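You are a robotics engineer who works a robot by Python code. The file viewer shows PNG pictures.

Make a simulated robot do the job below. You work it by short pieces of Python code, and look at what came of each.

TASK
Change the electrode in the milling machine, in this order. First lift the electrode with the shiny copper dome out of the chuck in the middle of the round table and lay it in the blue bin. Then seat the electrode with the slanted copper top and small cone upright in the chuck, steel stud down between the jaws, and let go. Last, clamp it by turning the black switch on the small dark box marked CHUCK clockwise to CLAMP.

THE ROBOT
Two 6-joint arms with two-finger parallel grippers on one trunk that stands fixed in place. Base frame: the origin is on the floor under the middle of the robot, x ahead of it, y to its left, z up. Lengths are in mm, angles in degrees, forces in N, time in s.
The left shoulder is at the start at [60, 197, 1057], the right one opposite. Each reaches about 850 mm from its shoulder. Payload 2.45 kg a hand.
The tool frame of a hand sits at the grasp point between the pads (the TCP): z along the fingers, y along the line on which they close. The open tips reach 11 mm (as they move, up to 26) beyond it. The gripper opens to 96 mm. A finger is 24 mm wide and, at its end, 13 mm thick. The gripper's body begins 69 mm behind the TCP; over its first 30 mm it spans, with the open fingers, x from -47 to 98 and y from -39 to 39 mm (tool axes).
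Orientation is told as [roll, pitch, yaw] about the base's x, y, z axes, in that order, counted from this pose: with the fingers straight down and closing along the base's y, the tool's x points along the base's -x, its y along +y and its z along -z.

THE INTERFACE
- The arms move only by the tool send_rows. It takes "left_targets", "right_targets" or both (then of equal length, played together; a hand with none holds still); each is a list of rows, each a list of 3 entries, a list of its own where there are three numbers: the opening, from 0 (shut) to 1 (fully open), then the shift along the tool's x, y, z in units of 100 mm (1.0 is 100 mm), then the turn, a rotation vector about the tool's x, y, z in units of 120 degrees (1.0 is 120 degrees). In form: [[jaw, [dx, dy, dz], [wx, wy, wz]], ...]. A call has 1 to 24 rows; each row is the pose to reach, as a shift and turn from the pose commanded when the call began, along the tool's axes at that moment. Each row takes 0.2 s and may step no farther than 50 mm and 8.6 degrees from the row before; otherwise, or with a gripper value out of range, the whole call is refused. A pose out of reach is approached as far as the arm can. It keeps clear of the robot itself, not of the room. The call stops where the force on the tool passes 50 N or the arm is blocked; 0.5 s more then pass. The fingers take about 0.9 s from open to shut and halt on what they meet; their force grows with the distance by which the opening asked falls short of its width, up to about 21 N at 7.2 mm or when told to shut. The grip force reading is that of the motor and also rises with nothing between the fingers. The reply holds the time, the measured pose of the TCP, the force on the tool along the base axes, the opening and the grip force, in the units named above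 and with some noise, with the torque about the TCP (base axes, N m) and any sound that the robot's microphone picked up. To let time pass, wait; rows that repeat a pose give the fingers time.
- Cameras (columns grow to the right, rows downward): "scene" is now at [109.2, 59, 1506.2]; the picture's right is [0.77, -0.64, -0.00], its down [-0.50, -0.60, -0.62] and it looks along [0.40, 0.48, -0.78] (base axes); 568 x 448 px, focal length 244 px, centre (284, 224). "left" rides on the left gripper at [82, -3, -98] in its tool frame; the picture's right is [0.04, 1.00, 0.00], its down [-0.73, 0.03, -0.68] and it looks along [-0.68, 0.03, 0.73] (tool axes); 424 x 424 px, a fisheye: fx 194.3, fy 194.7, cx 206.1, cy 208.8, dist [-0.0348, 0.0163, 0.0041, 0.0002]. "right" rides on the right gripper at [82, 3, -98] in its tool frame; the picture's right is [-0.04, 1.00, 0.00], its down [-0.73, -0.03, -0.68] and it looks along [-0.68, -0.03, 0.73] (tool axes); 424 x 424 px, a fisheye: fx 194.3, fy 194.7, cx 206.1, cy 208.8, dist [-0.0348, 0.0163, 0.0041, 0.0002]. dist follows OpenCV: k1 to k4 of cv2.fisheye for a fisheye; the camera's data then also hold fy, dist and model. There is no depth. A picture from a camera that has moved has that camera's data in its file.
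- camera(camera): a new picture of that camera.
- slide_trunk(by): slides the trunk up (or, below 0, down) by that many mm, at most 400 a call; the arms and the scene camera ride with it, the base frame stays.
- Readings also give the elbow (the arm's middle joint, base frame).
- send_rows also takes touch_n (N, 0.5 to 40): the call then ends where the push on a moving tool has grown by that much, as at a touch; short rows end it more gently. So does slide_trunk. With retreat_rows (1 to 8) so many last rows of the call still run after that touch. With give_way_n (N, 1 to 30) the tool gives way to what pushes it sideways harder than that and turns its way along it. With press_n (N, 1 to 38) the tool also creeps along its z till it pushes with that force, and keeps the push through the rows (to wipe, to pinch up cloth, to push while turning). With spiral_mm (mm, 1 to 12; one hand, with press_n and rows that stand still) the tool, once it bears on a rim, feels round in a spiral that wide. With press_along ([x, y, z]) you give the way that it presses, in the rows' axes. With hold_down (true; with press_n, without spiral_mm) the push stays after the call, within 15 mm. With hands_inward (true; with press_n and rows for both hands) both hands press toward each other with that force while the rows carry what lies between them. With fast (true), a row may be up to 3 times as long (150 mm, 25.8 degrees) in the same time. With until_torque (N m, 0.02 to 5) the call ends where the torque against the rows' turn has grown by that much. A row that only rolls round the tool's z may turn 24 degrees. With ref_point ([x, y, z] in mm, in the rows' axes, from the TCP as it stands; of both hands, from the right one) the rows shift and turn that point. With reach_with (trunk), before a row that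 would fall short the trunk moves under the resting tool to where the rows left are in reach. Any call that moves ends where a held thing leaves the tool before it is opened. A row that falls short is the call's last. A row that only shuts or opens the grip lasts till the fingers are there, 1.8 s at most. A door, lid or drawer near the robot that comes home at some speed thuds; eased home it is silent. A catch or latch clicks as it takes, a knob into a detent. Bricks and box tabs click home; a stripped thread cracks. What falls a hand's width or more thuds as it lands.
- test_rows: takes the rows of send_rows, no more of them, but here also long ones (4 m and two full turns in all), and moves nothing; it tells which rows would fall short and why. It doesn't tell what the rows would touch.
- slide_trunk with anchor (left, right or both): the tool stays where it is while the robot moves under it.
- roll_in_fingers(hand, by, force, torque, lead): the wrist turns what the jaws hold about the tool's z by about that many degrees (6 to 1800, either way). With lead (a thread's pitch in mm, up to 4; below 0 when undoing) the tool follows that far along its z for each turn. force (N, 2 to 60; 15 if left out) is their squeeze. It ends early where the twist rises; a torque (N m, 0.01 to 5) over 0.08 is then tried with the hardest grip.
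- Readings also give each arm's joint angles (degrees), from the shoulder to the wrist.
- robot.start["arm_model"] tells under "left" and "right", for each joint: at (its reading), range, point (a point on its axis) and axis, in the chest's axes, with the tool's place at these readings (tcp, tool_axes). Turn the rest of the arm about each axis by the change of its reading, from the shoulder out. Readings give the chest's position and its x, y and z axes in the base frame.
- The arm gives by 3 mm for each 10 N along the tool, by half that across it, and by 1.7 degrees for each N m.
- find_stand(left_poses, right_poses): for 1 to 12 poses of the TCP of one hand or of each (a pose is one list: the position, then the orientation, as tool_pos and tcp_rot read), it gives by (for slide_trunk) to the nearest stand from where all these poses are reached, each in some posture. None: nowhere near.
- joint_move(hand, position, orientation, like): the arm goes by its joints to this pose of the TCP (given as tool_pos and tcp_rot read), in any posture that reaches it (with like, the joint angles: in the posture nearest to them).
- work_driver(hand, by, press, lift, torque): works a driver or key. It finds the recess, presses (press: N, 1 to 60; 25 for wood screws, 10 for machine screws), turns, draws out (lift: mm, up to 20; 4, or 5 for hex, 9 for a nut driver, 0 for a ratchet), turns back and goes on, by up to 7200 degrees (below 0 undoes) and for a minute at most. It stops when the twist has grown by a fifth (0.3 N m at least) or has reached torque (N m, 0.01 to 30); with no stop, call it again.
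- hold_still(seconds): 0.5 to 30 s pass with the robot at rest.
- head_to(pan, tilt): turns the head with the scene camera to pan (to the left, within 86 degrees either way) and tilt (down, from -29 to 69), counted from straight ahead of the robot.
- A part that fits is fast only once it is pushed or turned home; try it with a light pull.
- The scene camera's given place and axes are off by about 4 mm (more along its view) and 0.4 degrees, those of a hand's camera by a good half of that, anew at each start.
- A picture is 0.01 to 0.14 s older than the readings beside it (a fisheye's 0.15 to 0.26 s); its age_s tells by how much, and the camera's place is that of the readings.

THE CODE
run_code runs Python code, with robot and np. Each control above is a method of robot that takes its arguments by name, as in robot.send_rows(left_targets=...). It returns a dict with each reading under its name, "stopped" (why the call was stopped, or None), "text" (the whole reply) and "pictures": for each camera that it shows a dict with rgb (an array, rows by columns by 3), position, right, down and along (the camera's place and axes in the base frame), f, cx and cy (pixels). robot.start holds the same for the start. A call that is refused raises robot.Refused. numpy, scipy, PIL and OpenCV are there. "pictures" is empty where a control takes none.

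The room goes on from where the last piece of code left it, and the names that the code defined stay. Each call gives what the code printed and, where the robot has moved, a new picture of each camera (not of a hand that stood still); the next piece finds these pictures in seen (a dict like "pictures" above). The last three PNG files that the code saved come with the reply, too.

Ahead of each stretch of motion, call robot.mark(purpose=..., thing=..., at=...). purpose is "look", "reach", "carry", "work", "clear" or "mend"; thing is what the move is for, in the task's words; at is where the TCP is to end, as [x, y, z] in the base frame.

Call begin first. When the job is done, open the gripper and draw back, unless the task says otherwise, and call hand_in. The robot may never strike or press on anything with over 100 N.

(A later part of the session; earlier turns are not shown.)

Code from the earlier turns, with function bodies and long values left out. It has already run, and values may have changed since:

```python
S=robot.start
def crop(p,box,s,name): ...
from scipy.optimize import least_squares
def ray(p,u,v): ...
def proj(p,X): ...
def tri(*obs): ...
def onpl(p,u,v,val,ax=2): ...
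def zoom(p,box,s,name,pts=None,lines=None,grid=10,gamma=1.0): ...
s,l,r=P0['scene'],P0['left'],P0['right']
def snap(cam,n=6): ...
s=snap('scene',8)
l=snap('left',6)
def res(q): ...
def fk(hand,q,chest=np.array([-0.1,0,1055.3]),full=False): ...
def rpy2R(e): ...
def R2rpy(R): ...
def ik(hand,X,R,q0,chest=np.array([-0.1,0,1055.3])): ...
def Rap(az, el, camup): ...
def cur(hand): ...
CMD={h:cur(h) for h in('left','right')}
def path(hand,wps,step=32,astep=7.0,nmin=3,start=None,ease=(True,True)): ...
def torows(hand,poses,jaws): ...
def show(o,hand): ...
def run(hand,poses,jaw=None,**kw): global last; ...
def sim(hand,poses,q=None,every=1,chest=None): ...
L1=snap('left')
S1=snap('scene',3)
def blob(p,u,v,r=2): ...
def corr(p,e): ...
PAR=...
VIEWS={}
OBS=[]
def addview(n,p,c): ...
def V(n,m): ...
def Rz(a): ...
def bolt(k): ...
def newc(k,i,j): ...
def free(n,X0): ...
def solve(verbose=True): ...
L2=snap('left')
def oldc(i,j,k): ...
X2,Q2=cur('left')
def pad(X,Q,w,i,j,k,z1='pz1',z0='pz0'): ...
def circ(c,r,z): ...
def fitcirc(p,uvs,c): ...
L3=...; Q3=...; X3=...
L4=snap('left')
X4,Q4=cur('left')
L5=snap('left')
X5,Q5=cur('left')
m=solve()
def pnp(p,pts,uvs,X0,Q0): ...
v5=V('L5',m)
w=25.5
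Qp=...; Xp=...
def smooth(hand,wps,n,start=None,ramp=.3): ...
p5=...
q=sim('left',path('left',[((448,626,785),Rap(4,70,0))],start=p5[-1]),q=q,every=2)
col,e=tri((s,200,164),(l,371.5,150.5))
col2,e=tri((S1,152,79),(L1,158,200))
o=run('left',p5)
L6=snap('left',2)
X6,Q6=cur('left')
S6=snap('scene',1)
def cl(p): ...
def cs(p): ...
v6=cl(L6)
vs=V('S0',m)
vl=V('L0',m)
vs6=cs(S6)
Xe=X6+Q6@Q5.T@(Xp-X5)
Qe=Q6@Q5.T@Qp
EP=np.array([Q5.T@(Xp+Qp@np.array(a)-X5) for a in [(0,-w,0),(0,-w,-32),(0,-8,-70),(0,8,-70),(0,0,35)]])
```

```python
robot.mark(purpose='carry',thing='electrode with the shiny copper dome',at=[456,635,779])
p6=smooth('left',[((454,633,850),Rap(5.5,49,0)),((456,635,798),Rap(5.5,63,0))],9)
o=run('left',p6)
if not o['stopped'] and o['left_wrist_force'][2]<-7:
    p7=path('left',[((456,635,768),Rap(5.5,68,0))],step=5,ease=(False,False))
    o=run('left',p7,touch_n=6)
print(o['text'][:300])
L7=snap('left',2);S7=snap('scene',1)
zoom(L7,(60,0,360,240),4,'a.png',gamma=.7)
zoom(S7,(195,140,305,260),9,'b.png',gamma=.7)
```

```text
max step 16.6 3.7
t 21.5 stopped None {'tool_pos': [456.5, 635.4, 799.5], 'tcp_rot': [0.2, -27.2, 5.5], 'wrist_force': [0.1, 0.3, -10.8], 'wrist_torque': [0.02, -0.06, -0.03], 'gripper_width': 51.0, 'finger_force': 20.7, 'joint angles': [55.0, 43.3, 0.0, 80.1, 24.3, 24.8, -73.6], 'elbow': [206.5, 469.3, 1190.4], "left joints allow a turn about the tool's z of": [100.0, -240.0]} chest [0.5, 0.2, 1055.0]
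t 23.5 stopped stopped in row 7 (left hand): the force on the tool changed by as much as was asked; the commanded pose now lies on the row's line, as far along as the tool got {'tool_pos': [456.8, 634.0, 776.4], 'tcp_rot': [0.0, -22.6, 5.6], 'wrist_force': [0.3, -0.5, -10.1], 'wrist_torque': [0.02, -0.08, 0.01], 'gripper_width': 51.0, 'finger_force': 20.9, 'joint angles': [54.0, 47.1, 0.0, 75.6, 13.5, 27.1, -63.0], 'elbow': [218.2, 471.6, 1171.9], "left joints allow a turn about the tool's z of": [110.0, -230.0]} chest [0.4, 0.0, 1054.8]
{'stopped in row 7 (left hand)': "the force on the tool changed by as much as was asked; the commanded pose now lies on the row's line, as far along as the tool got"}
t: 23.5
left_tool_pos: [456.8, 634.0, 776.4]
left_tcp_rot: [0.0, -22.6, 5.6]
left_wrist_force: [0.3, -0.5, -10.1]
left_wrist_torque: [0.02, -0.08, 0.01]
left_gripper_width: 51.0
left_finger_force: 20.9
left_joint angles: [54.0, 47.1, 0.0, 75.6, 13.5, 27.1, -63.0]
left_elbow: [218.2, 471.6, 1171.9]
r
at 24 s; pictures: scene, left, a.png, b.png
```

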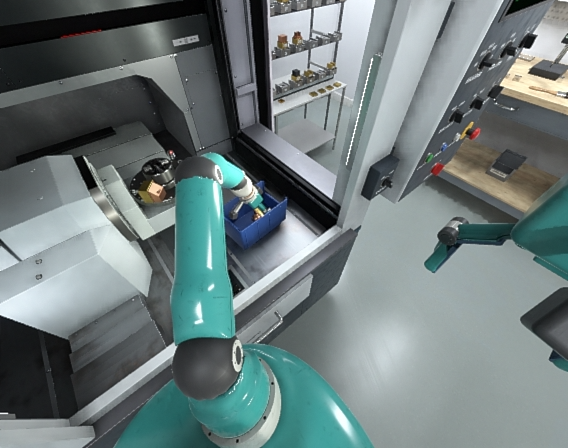

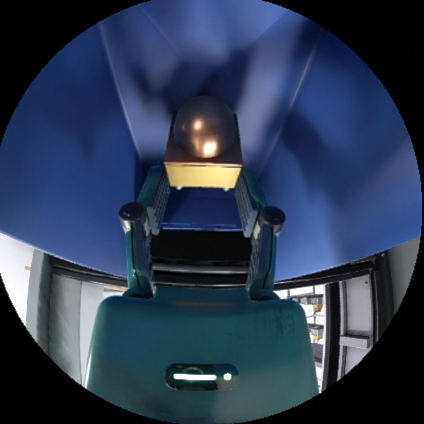

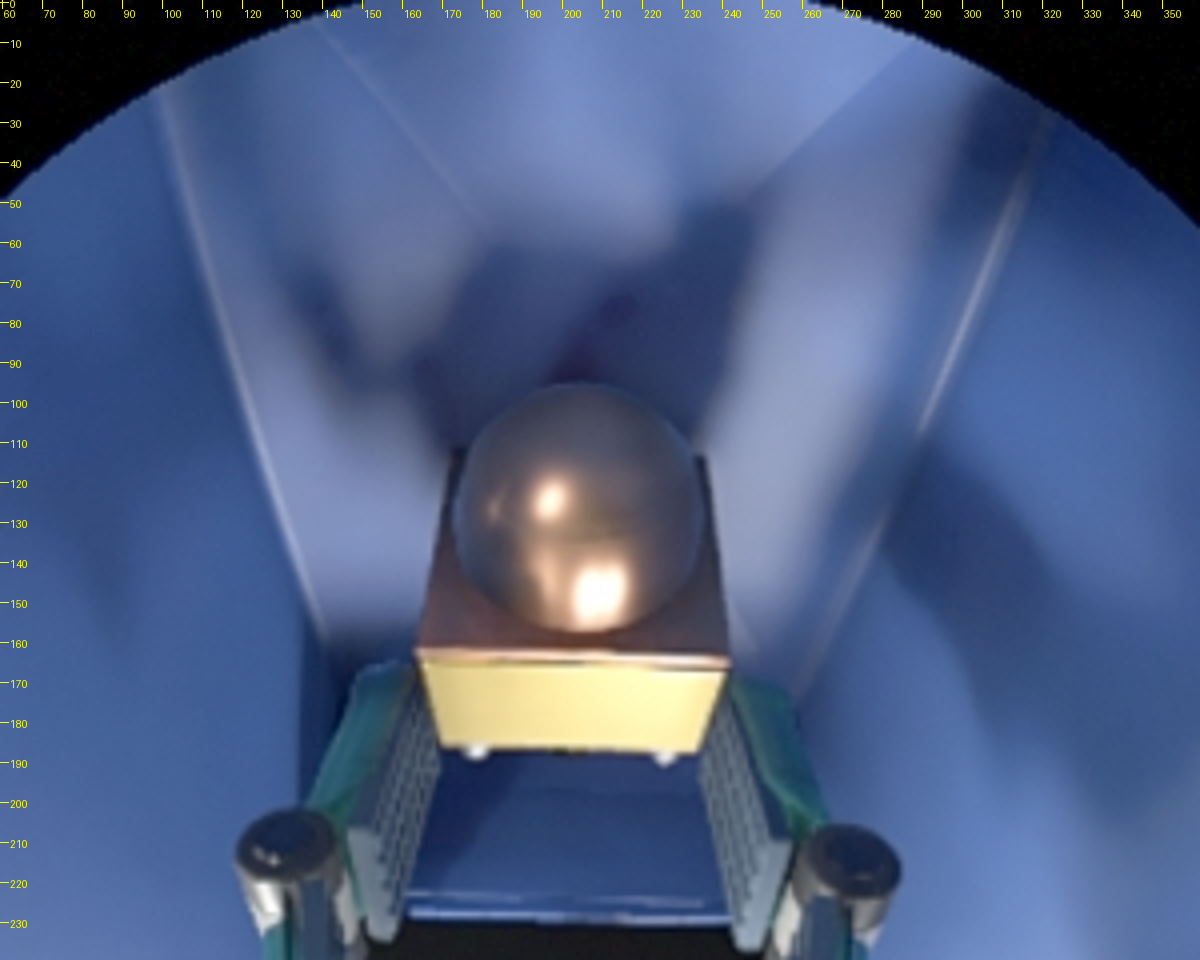

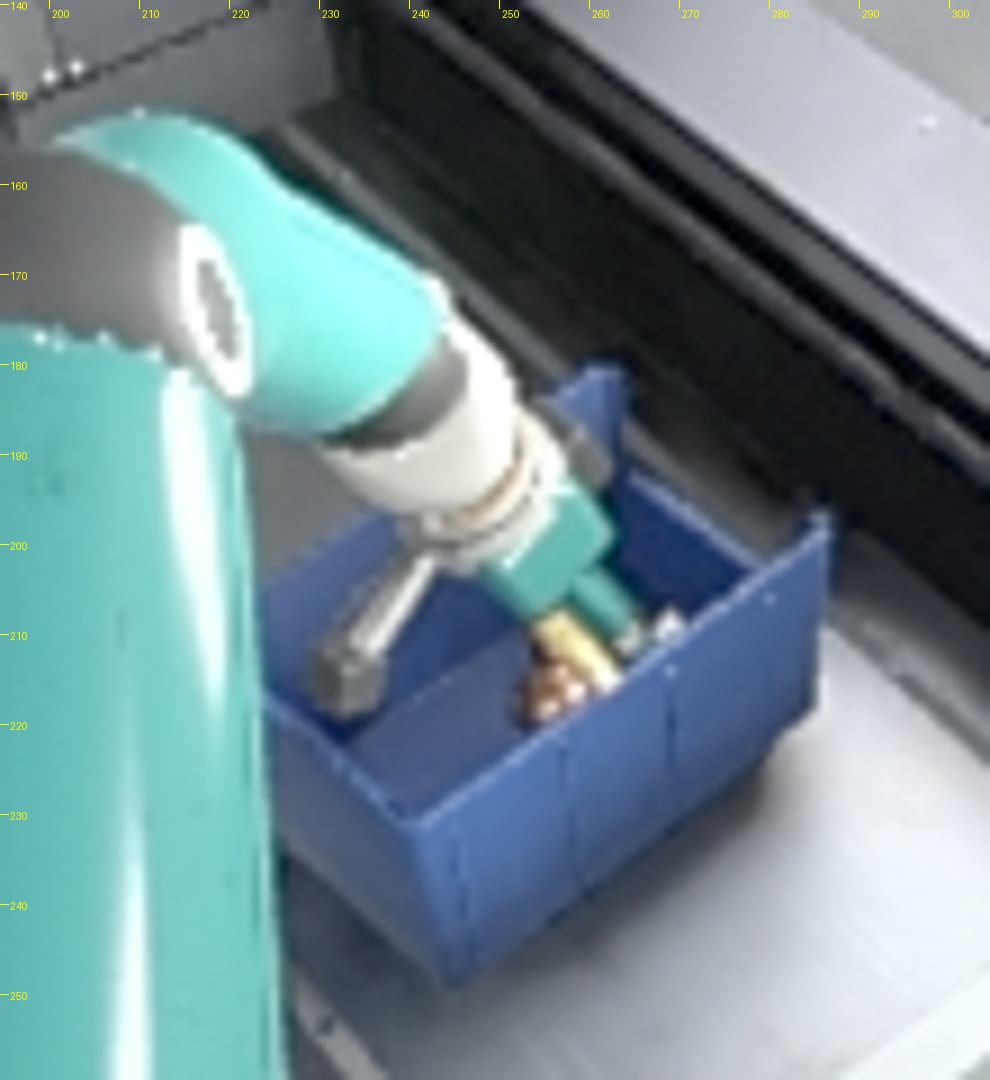

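```python
X7,Q7=cur('left')
Xq,Qq,e=pnp(cl(L7),[(w,-w,0),(-w,-w,0),(-w,w,0),(w,w,0),(w,w,-32),(-w,w,-32)],np.array([(172.3,111.5),(236,113.5),(241.8,163.7),(163.5,161),(170,186),(233.7,187.7)]),X7+[0,0,-40],Qe)
print(Xq,Qq[:,2],e,'bottom',Xq+Qq@[0,-w,0],Xq+Qq@[0,-w,-32])
if min((Xq+Qq@[0,-w,0])[2],(Xq+Qq@[0,-w,-32])[2])<718:
    Xd=X7+[0,0,-2]
    robot.mark(purpose='clear',thing='electrode with the shiny copper dome',at=Xd.tolist())
    o=run('left',[(Xd,Q7),(Xd,Q7)],jaw=[0,.72]);print([x for x in o['text'].split('\n') if 'sound' in x or 'heard' in x])
L8=snap('left',2);S8=snap('scene',4)
zoom(L8,(60,0,360,240),4,'a.png',gamma=.7)
zoom(S8,(80,130,210,240),9,'b.png',gamma=.7)
```

```text
[443.7  633.9  731.81] [-0.99 -0.1   0.04] 0.6110681398450879 bottom [442.68 633.88 706.33] [474.49 637.06 705.06]
t 25.5 stopped None {'tool_pos': [455.0, 634.5, 772.5], 'tcp_rot': [-0.1, -22.6, 5.6], 'wrist_force': [-0.8, 0.7, -0.2], 'wrist_torque': [-0.01, 0.0, 0.0], 'gripper_width': 68.8, 'finger_force': 0.0, 'joint angles': [54.2, 47.6, 0.0, 75.2, 13.7, 27.1, -63.3], 'elbow': [221.0, 470.4, 1169.1], "left joints allow a turn about the tool's z of": [110.0, -230.0]} chest [0.5, 0.2, 1056.1]
[]
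at 26 s; pictures: scene, left, a.png, b.png
```

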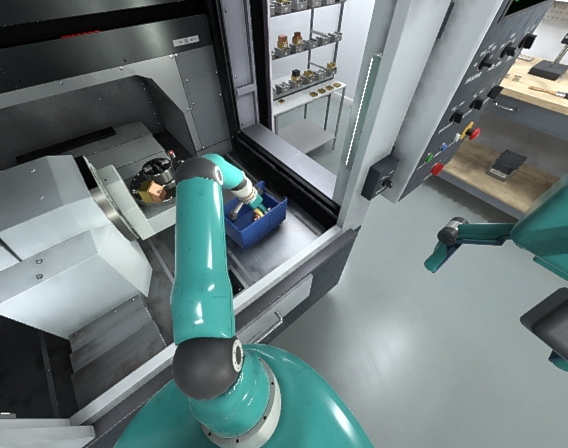

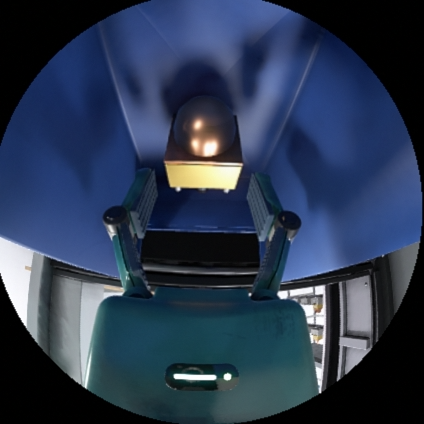

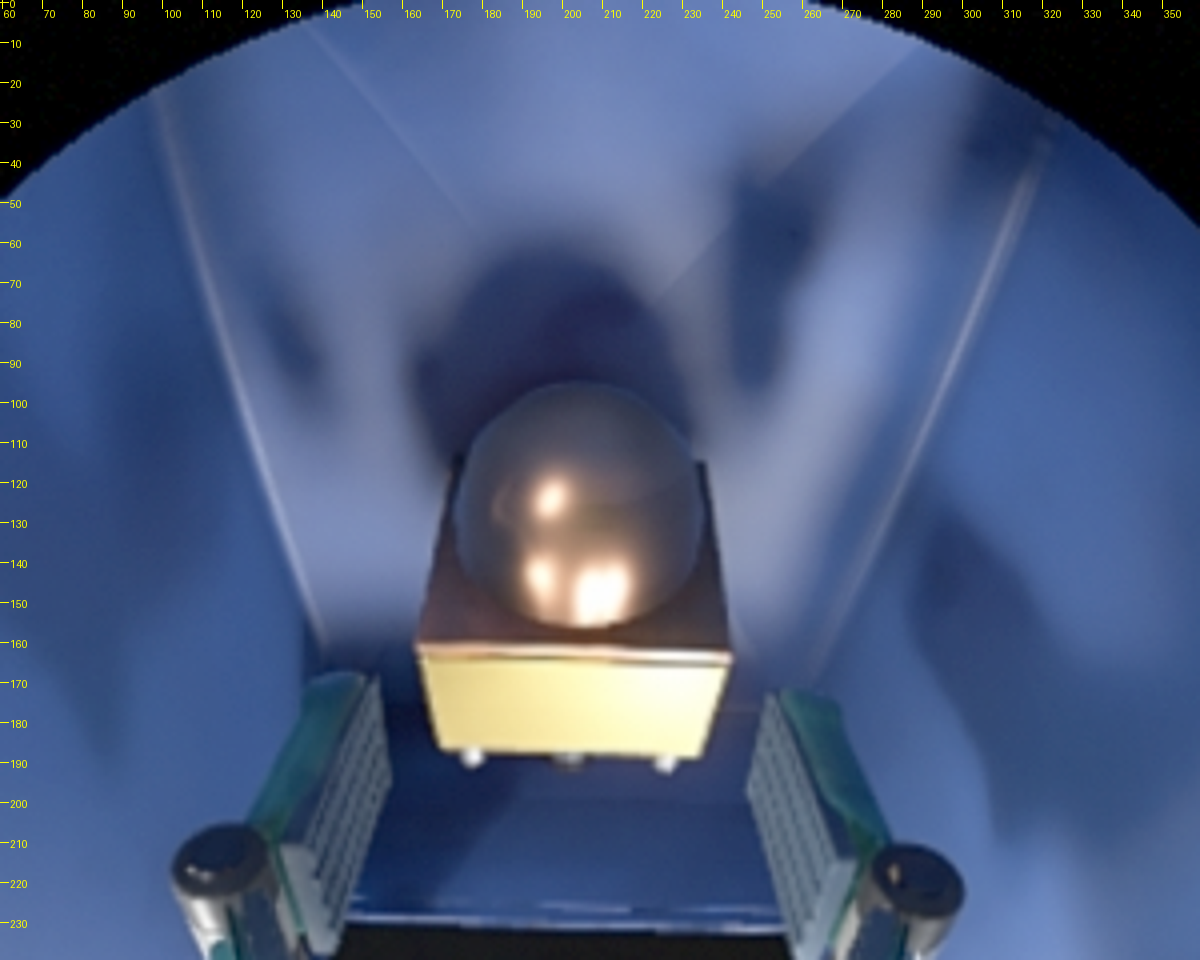

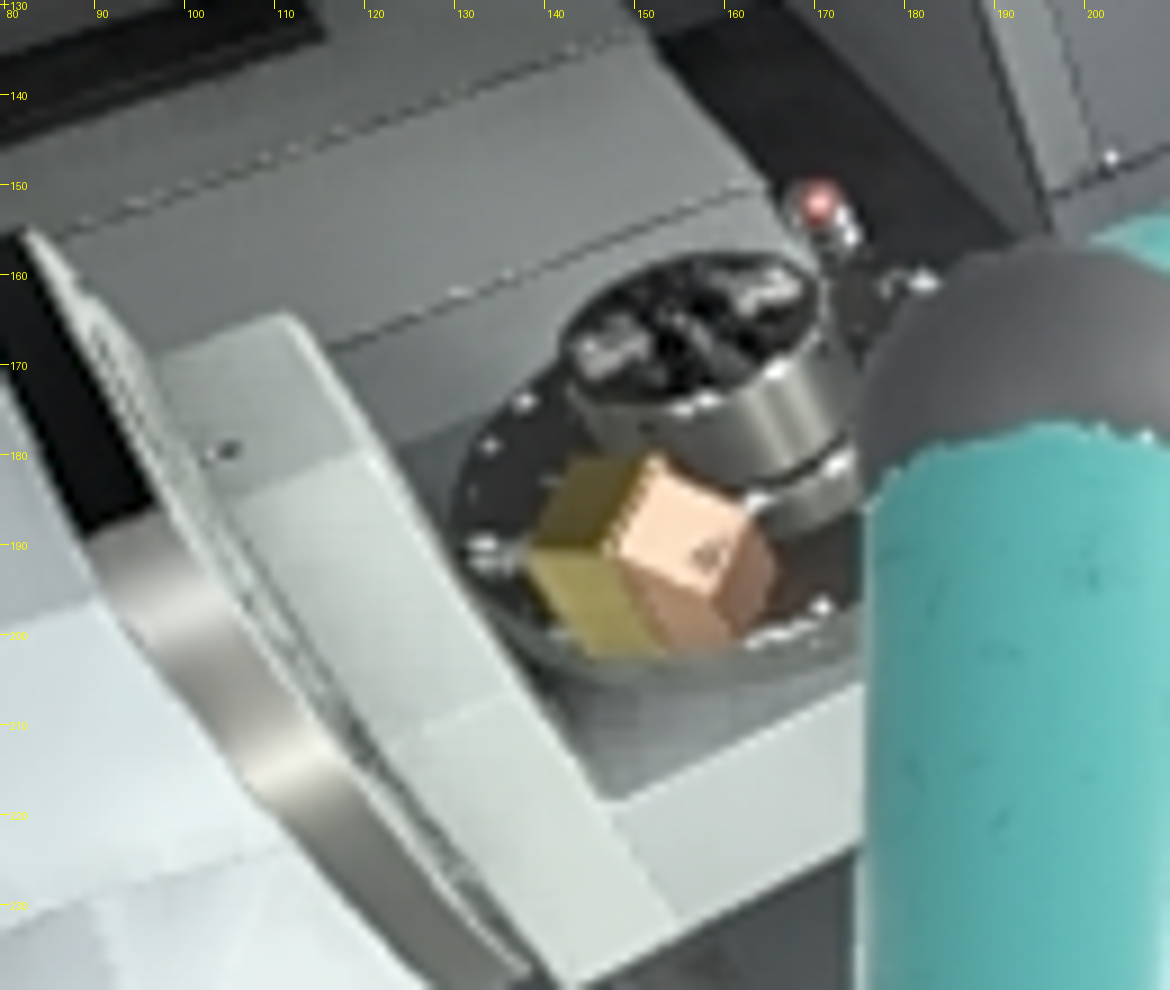

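```python
N=np.array([m['nx'],m['ny'],m['nz']]);ny=m['nyaw']
A=Rz(ny)@[1,0,0];B=Rz(ny)@[0,1,0];U=np.array([0,0,1.])
EL=50;R_new=Rap(ny+180,EL,1)
tip=N+8.5*A-2.3*B+3.5*U;G_new=tip-19.5*R_new[:,2];print(tip,G_new)
PRE=G_new+48*A+44*U
Xc,Qc=CMD['left']
p8=smooth('left',[((448,636,880),Rap(3,76,0)),((335,665,1000),Rap(-18,104,0)),(PRE,R_new)],18,ramp=.2)
q=sim('left',p8,every=2)
print(robot.test_rows(left_targets=torows('left',p8,[.7]*len(p8)))['text'])
print('trunnion arm',tri((cs(S8),136,206.5),(V('L1',m),288,129.5)),tri((cs(S8),147,218.5),(V('L1',m),303,73)),tri((cs(S8),120,179.5),(V('L1',m),270,145)))
```

```text
[140.98 781.7  956.23] [150.64 773.72 971.17]
max step 29.2 6.6
0 [457. 634. 781.] [ 54.  47.   0.  75.  12.  28. -61.] 0.0 [ 220.  471. 1172.  374.  626.  986.]
2 [455. 634. 824.] [ 52.  43.   0.  74.   4.  35. -53.] 0.0 [ 216.  461. 1197.  384.  629. 1034.]
4 [448. 636. 882.] [ 50.  39.   0.  69.  -3.  48. -48.] 0.0 [ 213.  449. 1221.  396.  633. 1098.]
6 [422. 642. 934.] [ 48.  36.   0.  62. -12.  64. -49.] 0.0 [ 213.  441. 1233.  406.  638. 1155.]
8 [382. 651. 975.] [ 48.  34.   0.  58. -19.  75. -55.] 0.0 [ 206.  436. 1245.  399.  644. 1196.]
10 [ 333.  666. 1000.] [ 49.  32.   0.  58. -27.  82. -63.] 0.0 [ 197.  434. 1254.  385.  648. 1215.]
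12 [ 281.  688. 1009.] [ 51.  28.   0.  66. -38.  78. -68.] 0.0 [ 179.  430. 1271.  361.  644. 1211.]
14 [ 230.  717. 1014.] [ 54.  25.   0.  72. -47.  73. -72.] 0.0 [ 161.  428. 1281.  329.  647. 1200.]
16 [ 193.  740. 1015.] [ 58.  23.   0.  77. -55.  68. -74.] 0.0 [ 148.  429. 1285.  302.  652. 1187.]
17 [ 188.  743. 1015.] [ 58.  23.   0.  78. -56.  67. -74.] 0.0 [ 147.  430. 1286.  298.  653. 1185.]
every row is in reach
trunnion arm (array([ 105.79,  691.67, 1041.11]), array([40.64, 40.64])) (array([ 87.67, 712.79, 952.28]), array([24.35, 24.35])) (array([  98.31,  809.22, 1036.18]), array([20.6, 20.6]))
at 26 s; pictures: scene
```

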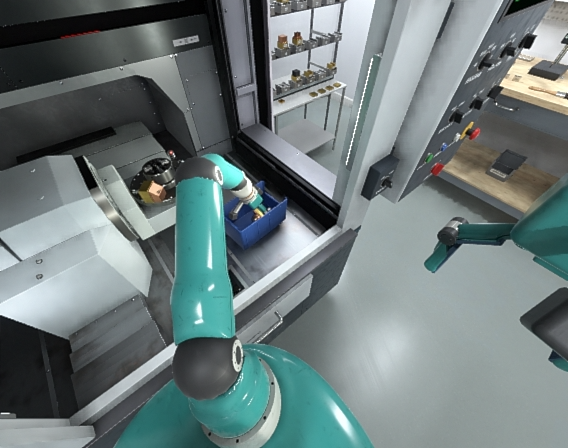

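```python
def intool(p,X,Q,u,v,val,ax):
    o_,d=ray(p,u,v);o_=Q.T@(o_-X);d=Q.T@d;return o_+d*(val-o_[ax])/d[ax]
for uv in[(148,169),(142,185),(136.5,200),(119,212),(165,165.7),(152.3,206),(257,172),(261.5,190),(267,205),(284.5,216),(252.7,209)]:
    print(uv,intool(v5,X5,Q5,*uv,11,0))
robot.mark(purpose='reach',thing='electrode with the slanted copper top and small cone',at=G_new.tolist())
o=run('left',p8,jaw=np.r_[[.72]*6,np.linspace(.72,.62,12)])
L9=snap('left');X9,Q9=cur('left')
zoom(L9,(90,60,330,260),5,'a.png',gamma=.7)
```

```text
(148, 169) [ 11.   -36.68  13.92]
(142, 185) [ 11.   -36.07  -4.38]
(136.5, 200) [ 11.   -35.74 -18.14]
(119, 212) [ 11.   -43.04 -27.83]
(165, 165.7) [ 11.   -25.67  18.17]
(152.3, 206) [ 11.   -25.82 -22.63]
(257, 172) [11.   36.5  14.26]
(261.5, 190) [11.   34.75 -6.02]
(267, 205) [ 11.    34.81 -19.38]
(284.5, 216) [ 11.    42.83 -27.65]
(252.7, 209) [ 11.    25.93 -22.9 ]
t 29.7 stopped None {'tool_pos': [184.3, 744.7, 1014.8], 'tcp_rot': [0.2, 39.8, -39.6], 'wrist_force': [0.5, 0.6, 0.0], 'wrist_torque': [-0.02, -0.02, 0.01], 'gripper_width': 58.8, 'finger_force': 0.1, 'joint angles': [58.6, 23.0, 0.0, 77.3, -55.6, 66.6, -74.8], 'elbow': [142.0, 429.5, 1285.4], "left joints allow a turn about the tool's z of": [90.0, -240.0]} chest [0.3, 0.1, 1056.1]
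at 30 s; pictures: scene, left, a.png
```

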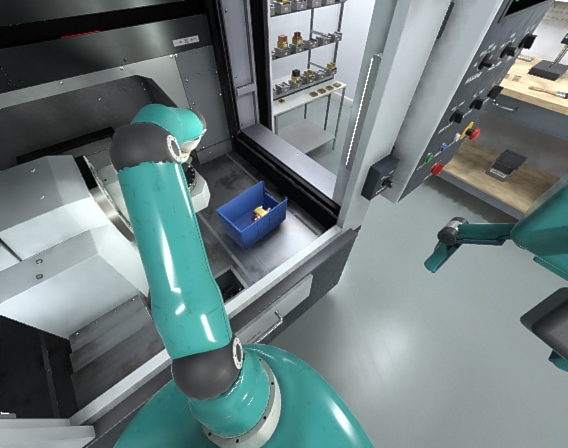

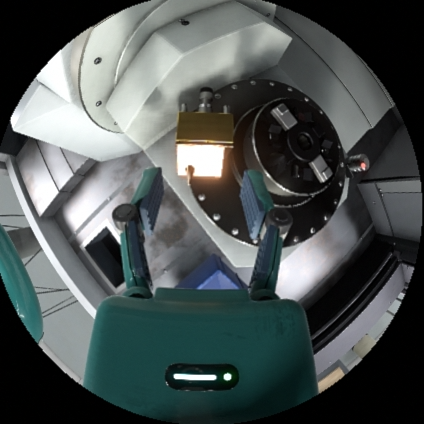

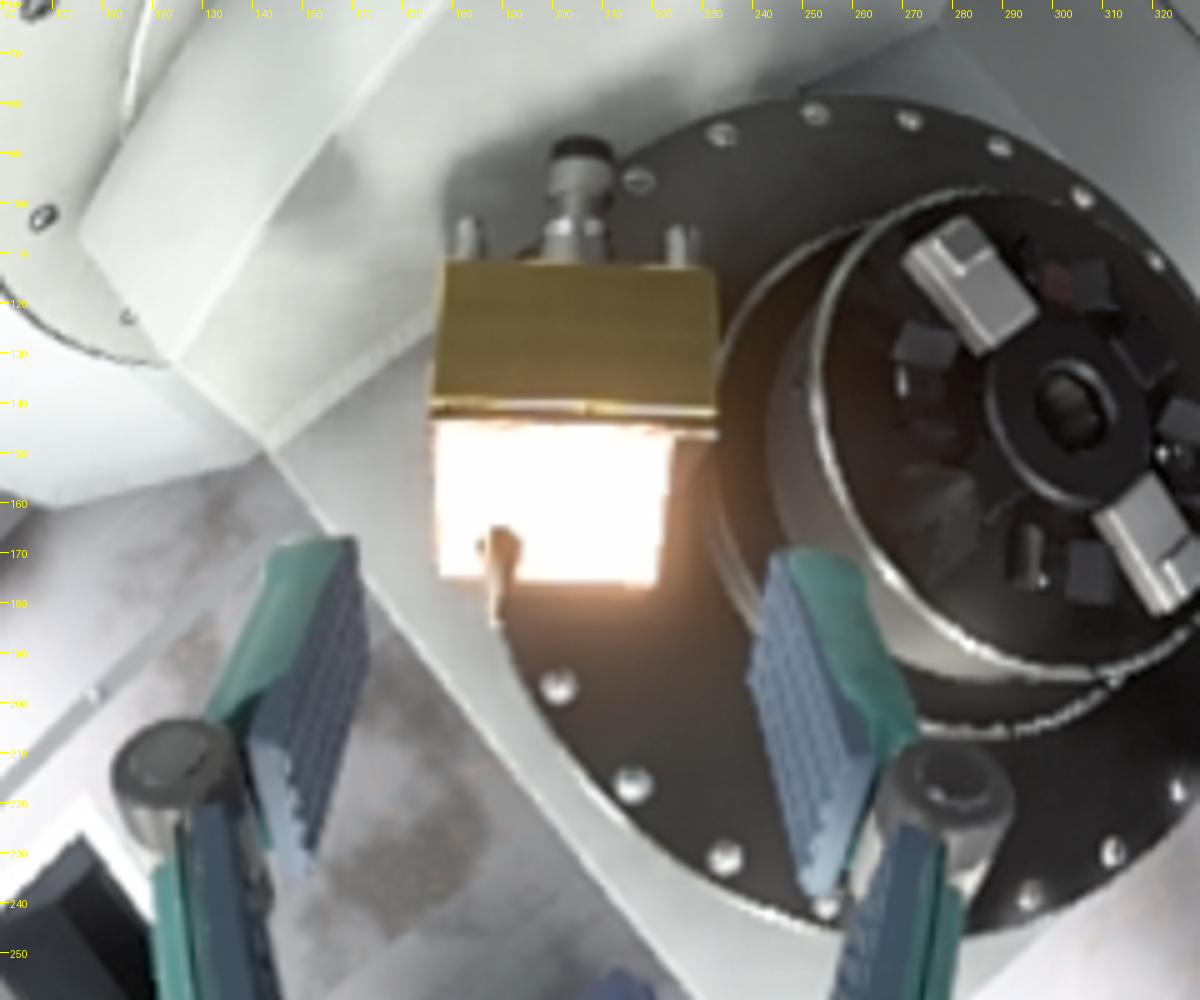

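```python
zoom(L9,(168,78,262,190),11,'a.png',gamma=.8,grid=5)
zoom(L9,(240,88,375,215),9,'b.png',gamma=.5,grid=10)
CT=Q2.T@(L2['position']-X2);CR=Q2.T@np.c_[L2['right'],L2['down'],L2['along']]
def tcp_from_cam(p):
    M=np.c_[p['right'],p['down'],p['along']]@np.linalg.inv(CR);Uu,_,Vt=np.linalg.svd(M);M=Uu@Vt
    return p['position']-M@CT,M
print(CT)
for p,X,Q in((L4,X4,Q4),(L5,X5,Q5),(L6,X6,Q6),(L9,X9,Q9)): print(X,tcp_from_cam(p)[0],R2rpy(Q),R2rpy(tcp_from_cam(p)[1]),Q.T@(p['position']-X))
print(CMD['left'][0]);print([robot.camera(camera='left')['pictures']['left']['position'] for _ in range(3)])
print({k:v for k,v in robot.camera(camera='left').items() if k!='pictures'})
```

```text
[ 81.72  -2.15 -97.6 ]
[ 199.6  849.7 1020.4] [ 201.18  849.39 1019.94] [ -0.4 -55.1  90.2] [ -0.6  -55.17  90.45] [ 82.4   -3.94 -97.47]
[ 200.5  850.  1097.1] [ 201.23  851.05 1097.54] [ -0.3 -54.8  90.1] [ -0.39 -54.86  90.26] [ 80.85  -3.09 -96.91]
[447.3 626.1 906.6] [448.59 626.86 906.69] [  0.5 -48.    4.8] [  0.47 -48.07   4.88] [ 80.87  -1.64 -96.55]
[ 184.3  744.7 1014.8] [ 184.43  744.59 1016.22] [  0.2  39.8 -39.6] [  0.25  39.65 -39.3 ] [ 82.73  -2.24 -98.59]
[ 187.66  743.16 1015.17]
[array([ 182.3,  743. , 1143.5]), array([ 182.3,  743. , 1143.5]), array([ 182.3,  743. , 1143.5])]
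{'stopped': None, 'text': 'taken', 'taken': ''}
at 30 s; pictures: a.png, b.png
```

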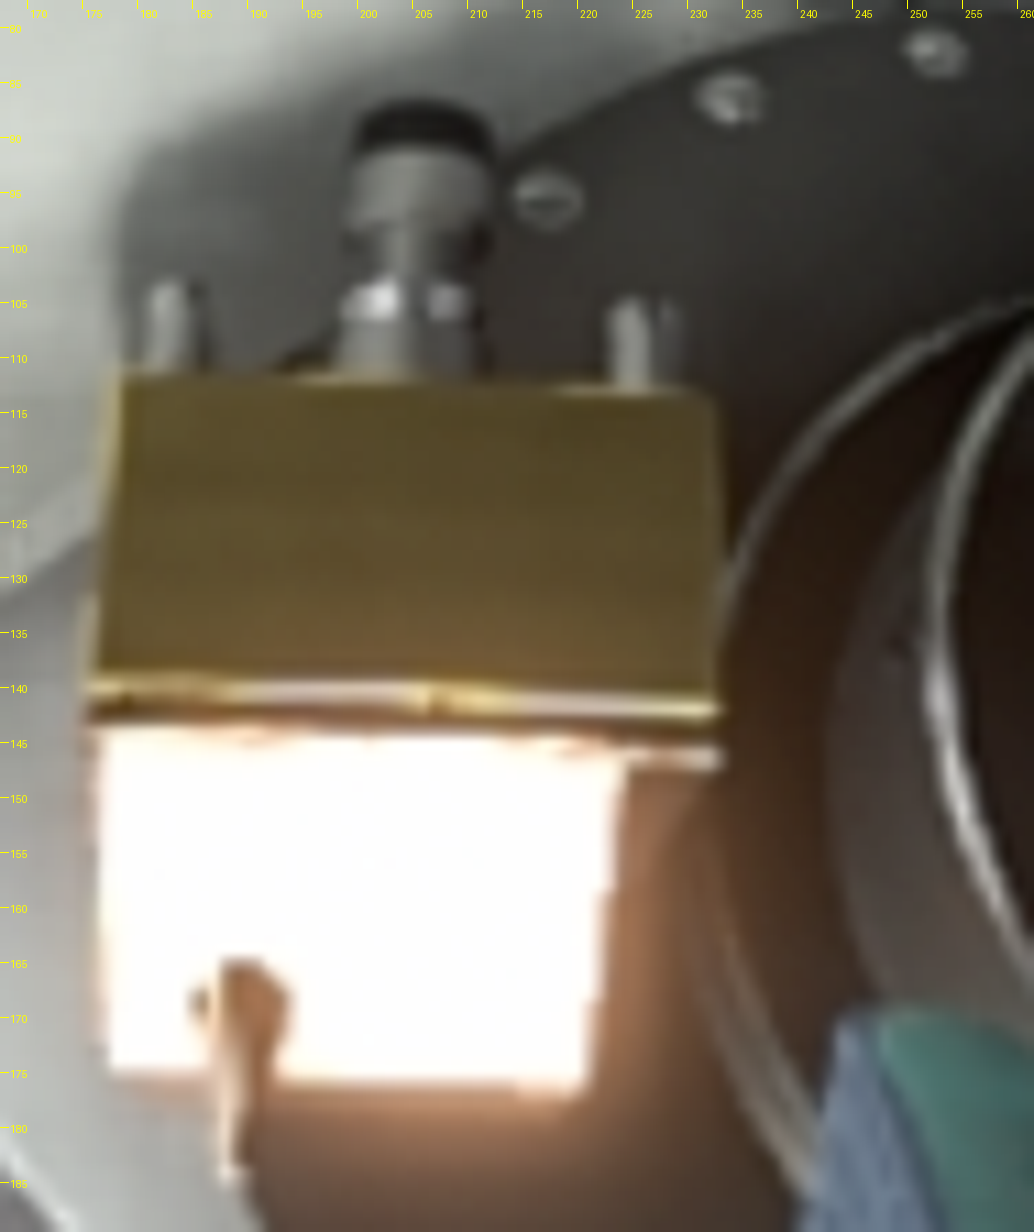

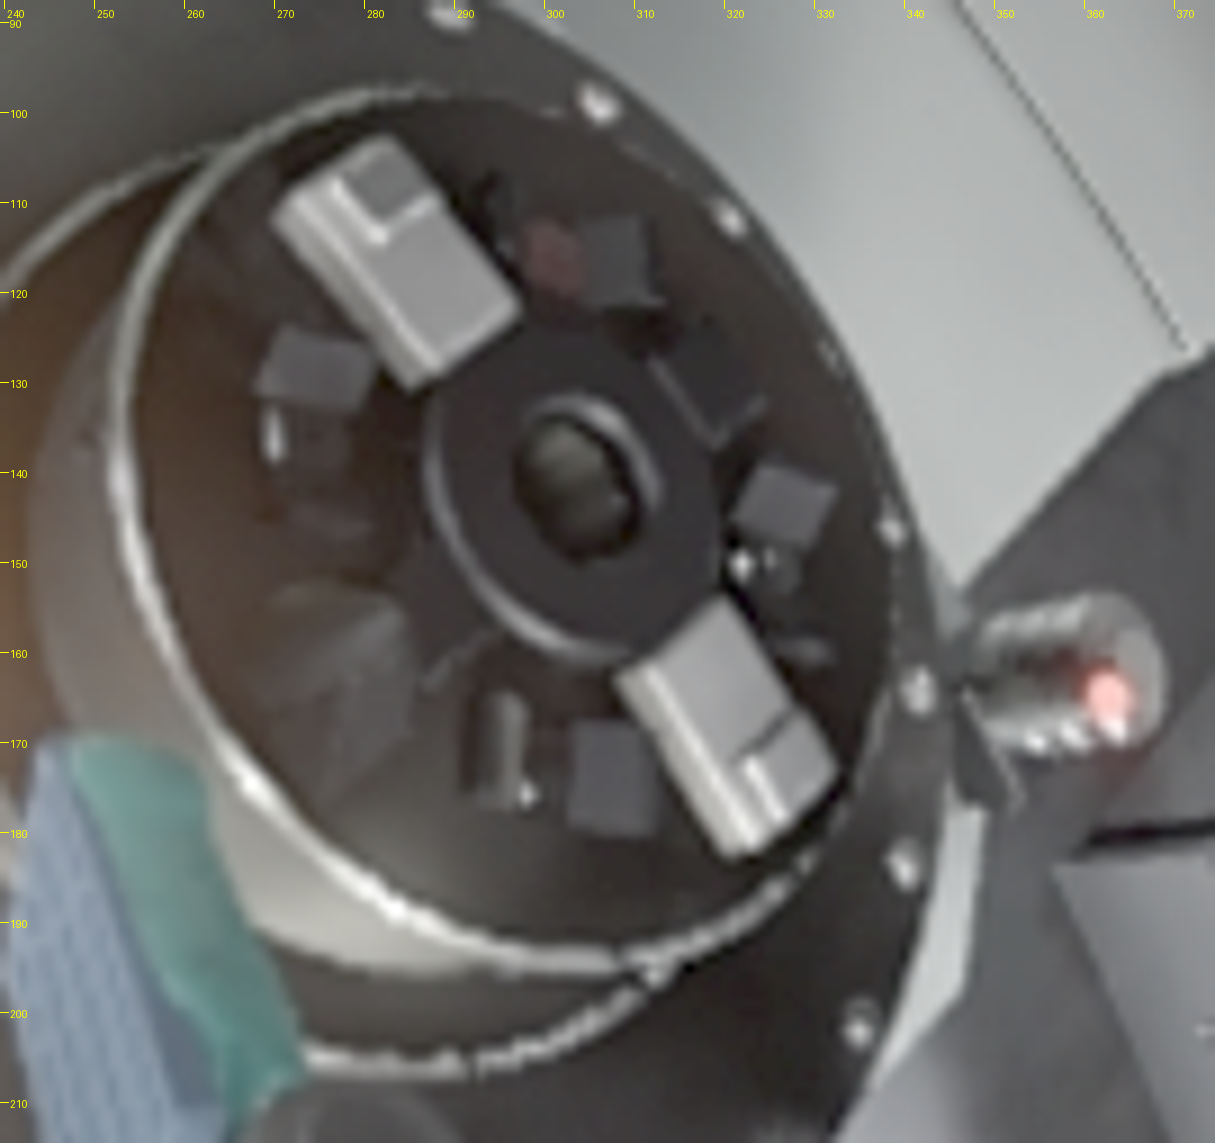

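```python
prs=[(L2,X2,Q2),(L4,X4,Q4),(L5,X5,Q5),(L6,X6,Q6),(L7,X7,Q7),(L9,X9,Q9),(L3,X3,Q3),(l,np.array(S['left_tool_pos']),rpy2R(S['left_tcp_rot'])),(L1,np.array([206.1,669.2,1138.8]),rpy2R([-0.2,-48.1,88.0]))]
CT=np.mean([Q.T@(p['position']-X) for p,X,Q in prs],0);CR=np.mean([Q.T@np.c_[p['right'],p['down'],p['along']] for p,X,Q in prs],0);print(CT,CR.round(4).tolist())
OBS[:]=[ob for ob in OBS if 'pad' not in ob[1].__qualname__]
addview('L9',L9,'l');PAR['pz1d']=(18,5);PAR['pz0d']=(-24,5)
LT=dict(L9);LT['position']=CT;LT['right'],LT['down'],LT['along']=CR.T;addview('LT',LT,'l')
for i in range(6): PAR['LT_%d'%i]=(0,(.25,.25,.25,.05,.05,.05)[i])
Z3=np.zeros(3);I3=np.eye(3)
for W_,zz,lst in[(77.4,('pz1','pz0'),[((1,-1,1),(146,170.3)),((1,1,1),(258.5,174.5)),((-1,-1,1),(150.5,196)),((-1,1,1),(252.3,199.8)),((1,-1,0),(126,214)),((1,1,0),(277.5,218)),((-1,-1,0),(135,239.7)),((-1,1,0),(265.5,244.3))]),
  (51,('pz1c','pz0c'),[((1,-1,0),(152.3,206)),((1,1,0),(252.7,209)),((-1,-1,1),(168.7,190)),((-1,1,1),(234.3,192))]),
  (58.8,('pz1d','pz0d'),[((1,-1,1),(160.5,166.7)),((1,1,1),(243.7,169.7)),((-1,-1,1),(163.5,191.5)),((-1,1,1),(239,195))])]:
    for a,uv in lst: OBS.append(('LT',pad(Z3,I3,W_,*a,*zz),np.array(uv),.8))
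pr=cl(L9)
for uv in[(217.3,95.6),(233.8,86.3),(252.5,82.2),(271.4,83.4),(289.5,88.7),(306,98.7),(320.5,111.5),(338.5,146),(341.4,164),(339.8,183.5),(335,201.7),(325.5,217.5),(312.2,229.7),(295.5,239),(254.5,240.5),(234.6,231),(216,216.5),(201.3,196.8)]:
    d=[np.linalg.norm(proj(pr,bolt(k)(m))-uv) for k in range(24)];k=int(np.argmin(d));OBS.append(('L9',bolt(k),np.array(uv),.4))
for uv in[(118.8,40),(135.7,50),(293,49.5),(274.7,57)][2:]:
    d=[np.linalg.norm(proj(v5,bolt(k)(m))-uv) for k in range(24)];k=int(np.argmin(d))
    if d[k]<4: OBS.append(('L5',bolt(k),np.array(uv),.6))
for fn,uv in[(newc(0,-1,1),(177.5,111.3)),(newc(0,1,1),(233,113.2)),(newc(1,-1,1),(175,140.5)),(newc(1,1,1),(233.3,142.6)),(free('red',Z3),(362.6,164.6)),(free('cone',Z3),(188.5,185.3)),(free('cA',Z3),(177.3,175)),(free('cB',Z3),(220.8,176.7)),(free('jawP',Z3),(323.3,181)),(free('jawM',Z3),(272,108.5))]:
    OBS.append(('L9',fn,np.array(uv),.5))
m=solve()
VV={n:V(n,m) for n in VIEWS}
def fitc(obs,x0):
    f=least_squares(lambda q:[np.min(np.linalg.norm(proj(VV[n],np.c_[q[0]+q[3]*np.cos(TT),q[1]+q[3]*np.sin(TT),np.full(len(TT),q[2])])-uv,axis=1)) for n,L in obs for uv in L],x0,diff_step=1e-4);return f.x,np.round(f.fun,1)
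TT=np.linspace(0,2*np.pi,3000)
rim=fitc([('L2',[(206,94.3),(222,95.7),(182,97.8),(172,101.8),(245,103)]),('L9',[(252.8,140),(255.5,118),(266,103.5),(281,97.8),(257.5,159),(267.5,174.5),(283.3,188),(303,194),(322,189)]),('L5',[(144.5,38),(152,25),(165,15),(272.5,47),(268,33),(255,19)])],[200.5,851,986,47.5]);print('rim',rim)
hole=fitc([('L5',[(195.8,56.5),(220,58),(208,50),(208,64.7),(199,62),(216,63)]),('L9',[(302.5,131),(296.3,139),(313,142),(306,150),(310,135),(299,147)])],[200.5,851,993,9]);print('hole',hole)
v9=VV['L9'];N=np.array([m['nx'],m['ny'],m['nz']]);ny=m['nyaw'];A=Rz(ny)@[1,0,0];B=Rz(ny)@[0,1,0]
ab=lambda X:Rz(ny).T@(np.array(X)-N)
print('chuck ab',ab(rim[0][:3]))
print('stud',[ab(onpl(v9,u,v,N[2])) for u,v in((199.8,88.5),(212,89),(199,96),(212.3,96.5),(198,108),(211.5,108))])
print('feet',[ab(onpl(v9,u,v,N[2]+20)) for u,v in((183,103),(225,104.7))])
print('plate',ab(onpl(v9,233,147,N[2]+25.4)),'wedge',[ab(free(k,Z3)(m)) for k in('cA','cB','cone')])
print('trunnion',tri((v9,143.5,149),(cs(S8),147,218.5)),tri((v9,123.5,131.5),(cs(S8),155,231.5)))
```

```text
[ 81.46  -2.97 -97.5 ] [[0.0401, -0.7332, -0.6788], [0.9992, 0.0291, 0.0277], [-0.0005, -0.6794, 0.7338]]
tx=200.46±0.4  ty=850.24±1.0  tz=927.11±1.0  rb=104.19±0.4  ph=6.11±0.1  oyaw=0.48±1.2  ow=25.32±0.1  oz0=996.67±0.8  oh=29.01±0.3  nx=136.14±0.5  ny=787.50±0.9  nz=952.57±0.9  nyaw=-39.59±0.4  s0=0.58±3.0  s1=-0.52±3.0  s2=-0.20±3.8  s3=0.12±0.2  s4=-0.09±0.2  s5=-0.10±0.2  l0=1.67±0.3  l1=0.99±0.8  l2=2.61±0.7  l3=0.06±0.1  l4=0.40±0.1  l5=0.10±0.1  redx=280.24±1.0  redy=947.81±2.6  redz=951.92±1.8  cAx=153.41±0.6  cAy=741.47±0.9  cAz=957.03±1.2  cBx=180.35±0.5  cBy=773.10±1.0  cBz=958.35±1.2  cCx=135.34±1.3  cCy=756.42±2.1  cCz=978.05±1.8  cDx=160.93±1.2  cDy=790.64±4.0  cDz=975.71±2.7  cEx=152.05±1.5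  cEy=746.54±6.0  cEz=925.21±6.3  cFx=180.27±1.0  cFy=774.70±4.8  cFz=928.37±5.1  odx=-0.37±0.5  ody=-1.00±0.9  pw=11.30±0.2  pz1=13.64±1.2  pz0=-28.65±1.1  pinx=196.16±0.4  piny=813.72±1.1  pinz=1011.71±0.8  conex=169.51±0.5  coney=743.88±0.9  conez=976.95±1.1  jawPx=240.18±0.5  jawPy=843.78±1.2  jawPz=992.46±1.0  jawMx=160.14±0.5  jawMy=843.73±1.1  jawMz=992.11±0.9  pz1c=21.56±1.4  pz0c=-22.33±1.2  pz1d=18.77±1.3  pz0d=-24.00±5.0
[0.6 0.6 0.5 0.5 0.5 0.4 0.7 0.6 0.1 0.5 0.3 0.5 0.7 0.7 0.2 0.3 0.8 0.2 1.2 0.5 0.3 0.5 0.5 0.7 0.5 0.5 0.6 0.4 0.2 0.2 0.7 0.5 0.2 0.4 2.5 0.8 1.6
 1.4 0.4 1.1 0.4 0.4 0.9 1.1 0.5 1.4 0.8 0.4 0.2 0.9 1.3 2.  0.6 1.2 1.1 0.4 0.3 0.4 0.2 0.3 0.2 0.6 0.7 0.5 1.  1.2 0.4 0.2 0.5 0.6 1.3 1.1 1.3 0.4
 0.4 0.6 0.4 1.3 1.  0.7 0.3 0.3 0.4 0.5 0.8 0.6 0.9 1.2 0.5 0.4 0.3 0.1 0.8 0.2 0.2 0.9 0.7 0.5 0.9 0.7 0.7 0.6 0.7 0.5 0.7 0.8 0.4 0.6 0.4 0.9 0.6
 0.2 0.6 0.4 0.3 0.1 0.1 0.6 0.9 0.9 1.1 1.3 2.2 2.3 0.9 1.5 3.4 0.4 0.3 0.6 1.4 1.1 1.4 0.4 0.6 0.4 0.2 1.  0.4 1.8 1.3 1.3 1.2 1.3 1.  0.7 0.7 2.1
 1.1 0.3 0.2 0.7 0.5 0.7 0.1 0.3 0.6 0.4 1.  0.6 0.4 1.3 0.7]
rim (array([199.98, 849.41, 986.58,  47.54]), array([0.7, 0.4, 0. , 0.7, 0.6, 0.1, 0.3, 0.6, 0.1, 0.5, 0.1, 0.1, 0.2, 0.1, 0.3, 0.2, 0.2, 0.4, 0.5, 0.2]))
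hole (array([199.95, 850.41, 992.67,   9.18]), array([0.3, 0.4, 0.6, 0.5, 0. , 0.1, 0. , 0.2, 0.1, 0.4, 0.1, 0.5]))
chuck ab [ 9.74 88.4  34.01]
stud [array([-56.55,  -6.38,   0.  ]), array([-56.55,   6.97,   0.  ]), array([-46.25,  -6.81,   0.  ]), array([-46.3 ,   7.48,   0.  ]), array([-30.76,  -7.22,   0.  ]), array([-31.4 ,   6.93,   0.  ])]
feet [array([-26.08, -21.22,  20.  ]), array([-25.9 ,  18.67,  20.  ])]
plate [18.81 25.24 25.4 ] wedge [array([ 42.64, -24.46,   4.46]), array([43.25, 17.08,  5.78]), array([ 53.52, -12.34,  24.37])]
trunnion (array([ 89.2 , 727.3 , 905.08]), array([0.79, 0.79])) (array([ 64.77, 707.35, 880.35]), array([27.56, 27.56]))
at 30 s; pictures: none, as the robot has not moved
```

```python
def sync(hand='left'):
    p=robot.camera(camera=hand)['pictures'][hand];return tcp_from_cam(p)
CMD['left']=sync();print(CMD['left'][0],R2rpy(CMD['left'][1]))
R_new=Rap(ny+180,EL,1);tip=N+9*A-2.2*B+3.7*U;G_new=tip-21*R_new[:,2];print(G_new,ab(G_new))
robot.mark(purpose='reach',thing='electrode with the slanted copper top and small cone',at=G_new.tolist())
o=run('left',path('left',[(G_new+22*A+16*U,R_new)],step=14))
L10=snap('left',4);X10,Q10=tcp_from_cam(L10);print(ab(X10),R2rpy(Q10),R2rpy(R_new))
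v10=cl(L10)
box=lambda f:[np.array([f(k,i,j)(m) for k,i,j in L]) for L in([(0,-1,1),(0,1,1),(1,1,1),(1,-1,1),(0,-1,1)],)]
zoom(L10,(130,90,290,230),8,'a.png',gamma=.7,lines=box(newc)+[circ(rim[0],rim[0][3],rim[0][2])])
```

```text
[ 184.66  745.42 1016.46] [  0.23  39.75 -39.39]
[152.07 771.46 972.36] [22.5  -2.2  19.79]
t 31.1 stopped None {'tool_pos': [170.6, 756.5, 985.7], 'tcp_rot': [0.0, 40.3, -39.5], 'wrist_force': [0.0, 0.0, 0.3], 'wrist_torque': [0.03, -0.02, 0.02], 'gripper_width': 58.8, 'finger_force': 0.1, 'joint angles': [61.5, 25.4, 0.0, 78.3, -57.2, 62.7, -73.2], 'elbow': [143.4, 438.8, 1272.5], "left joints allow a turn about the tool's z of": [90.0, -240.0]} chest [0.4, 0.3, 1056.1]
[44.57 -2.07 35.38] [  0.    40.3  -39.47] [  0.    40.   -39.59]
at 31 s; pictures: scene, left, a.png
```

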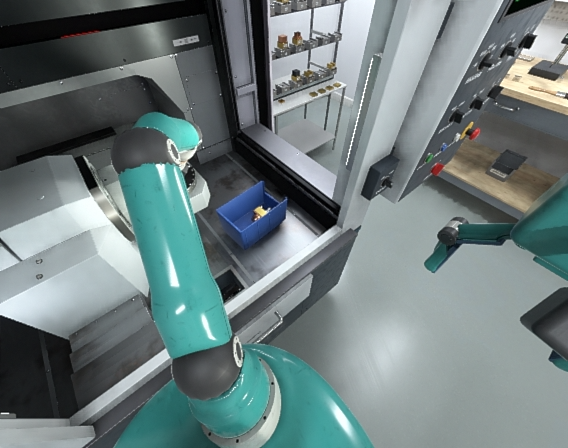

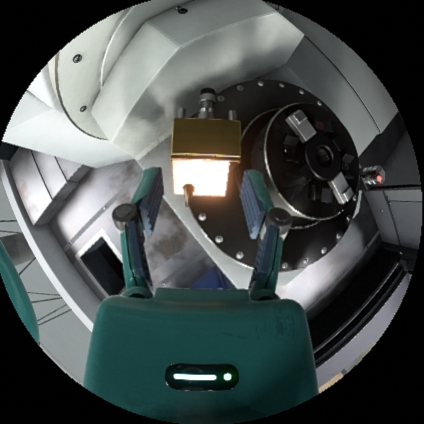

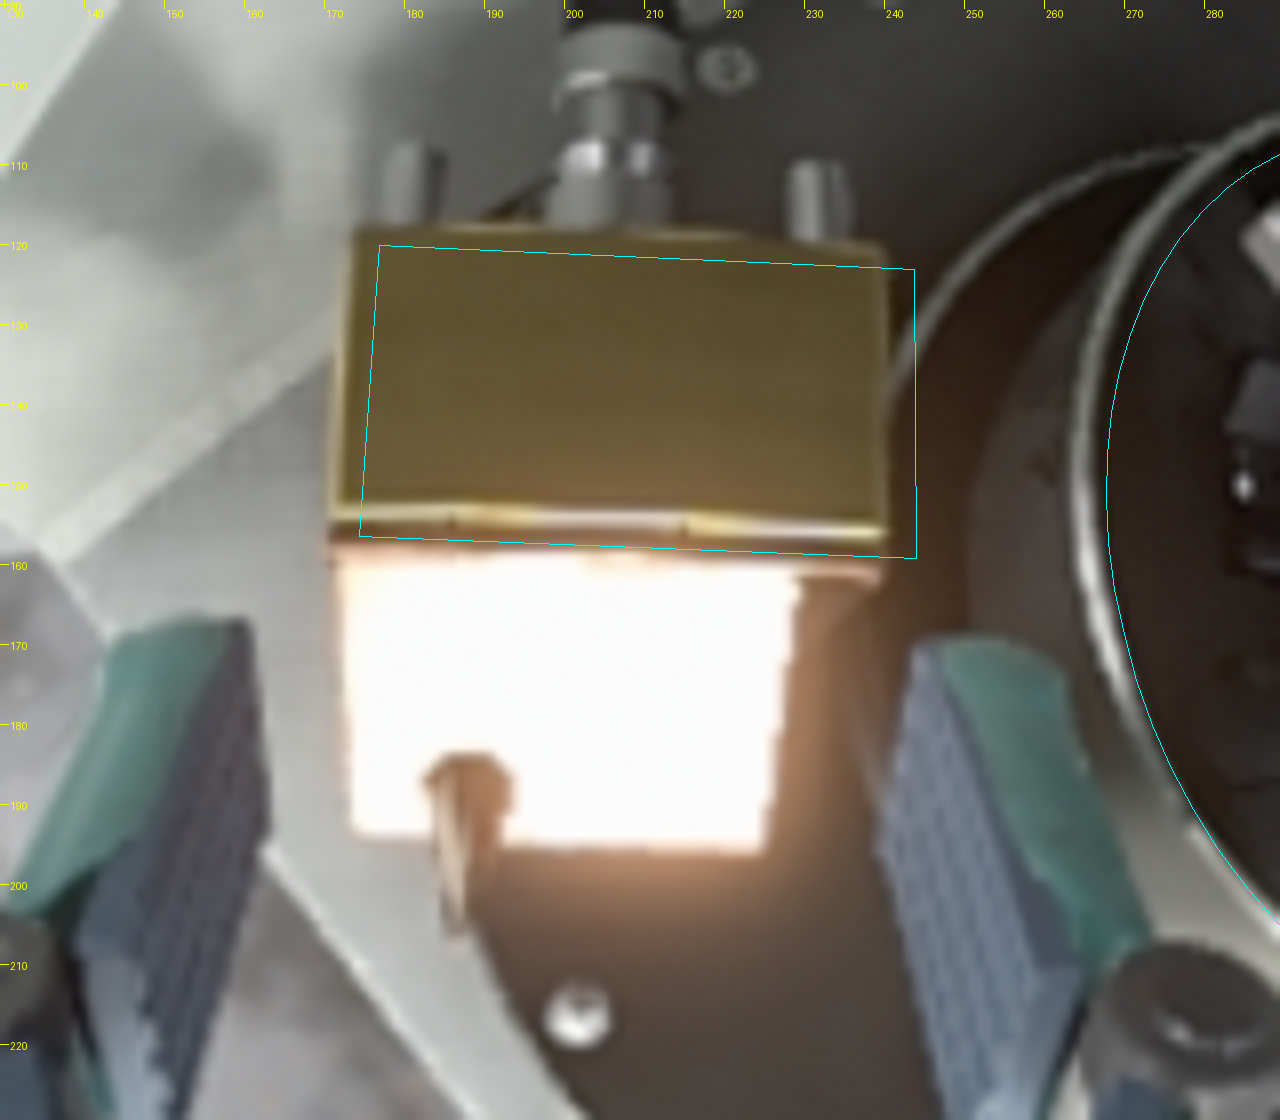

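```python
vT=V('LT',m);print([round(m['L9_%d'%i],2) for i in range(6)],[round(m['LT_%d'%i],2) for i in range(6)])
hw=25.35;hh=14.5
Qn=R_new.T@Rz(ny)
pts=np.array([(-hh,-hw,hw),(-hh,hw,hw),(hh,-hw,hw),(hh,hw,hw)]);uvs=np.array([(173.3,117.5),(240.2,120),(170.3,154),(240.3,156.5)])
f=least_squares(lambda x:(proj(vT,x+pts@Qn.T)-uvs).ravel(),Q10.T@(N-X10));print(f.fun)
rel=-Qn.T@f.x;print('TCP in electrode frame',rel)
for uv in[(160.5,166.7),(243.7,169.7),(262,174),(143,170)]: print(intool(vT,Z3,I3,*uv,11.3,0))
o_,d=ray(vT,263.3,148);o_=Qn.T@o_+rel;d=Qn.T@d;print('chuck edge',o_+d*(33-o_[2])/d[2])
```

```text
[np.float64(0.35), np.float64(-0.29), np.float64(-0.11), np.float64(-0.01), np.float64(0.0), np.float64(0.02)] [np.float64(-0.05), np.float64(0.1), np.float64(0.11), np.float64(0.0), np.float64(-0.0), np.float64(-0.01)]
[-0.26  0.1  -0.03  0.24  0.07 -0.13  0.21 -0.19]
TCP in electrode frame [45.36 -2.   37.26]
[ 11.3  -29.02  18.47]
[11.3  28.54 17.87]
[11.3  40.99 13.8 ]
[ 11.3  -40.68  14.22]
chuck edge [ 8.75 40.48 33.  ]
at 31 s; pictures: none, as the robot has not moved
```

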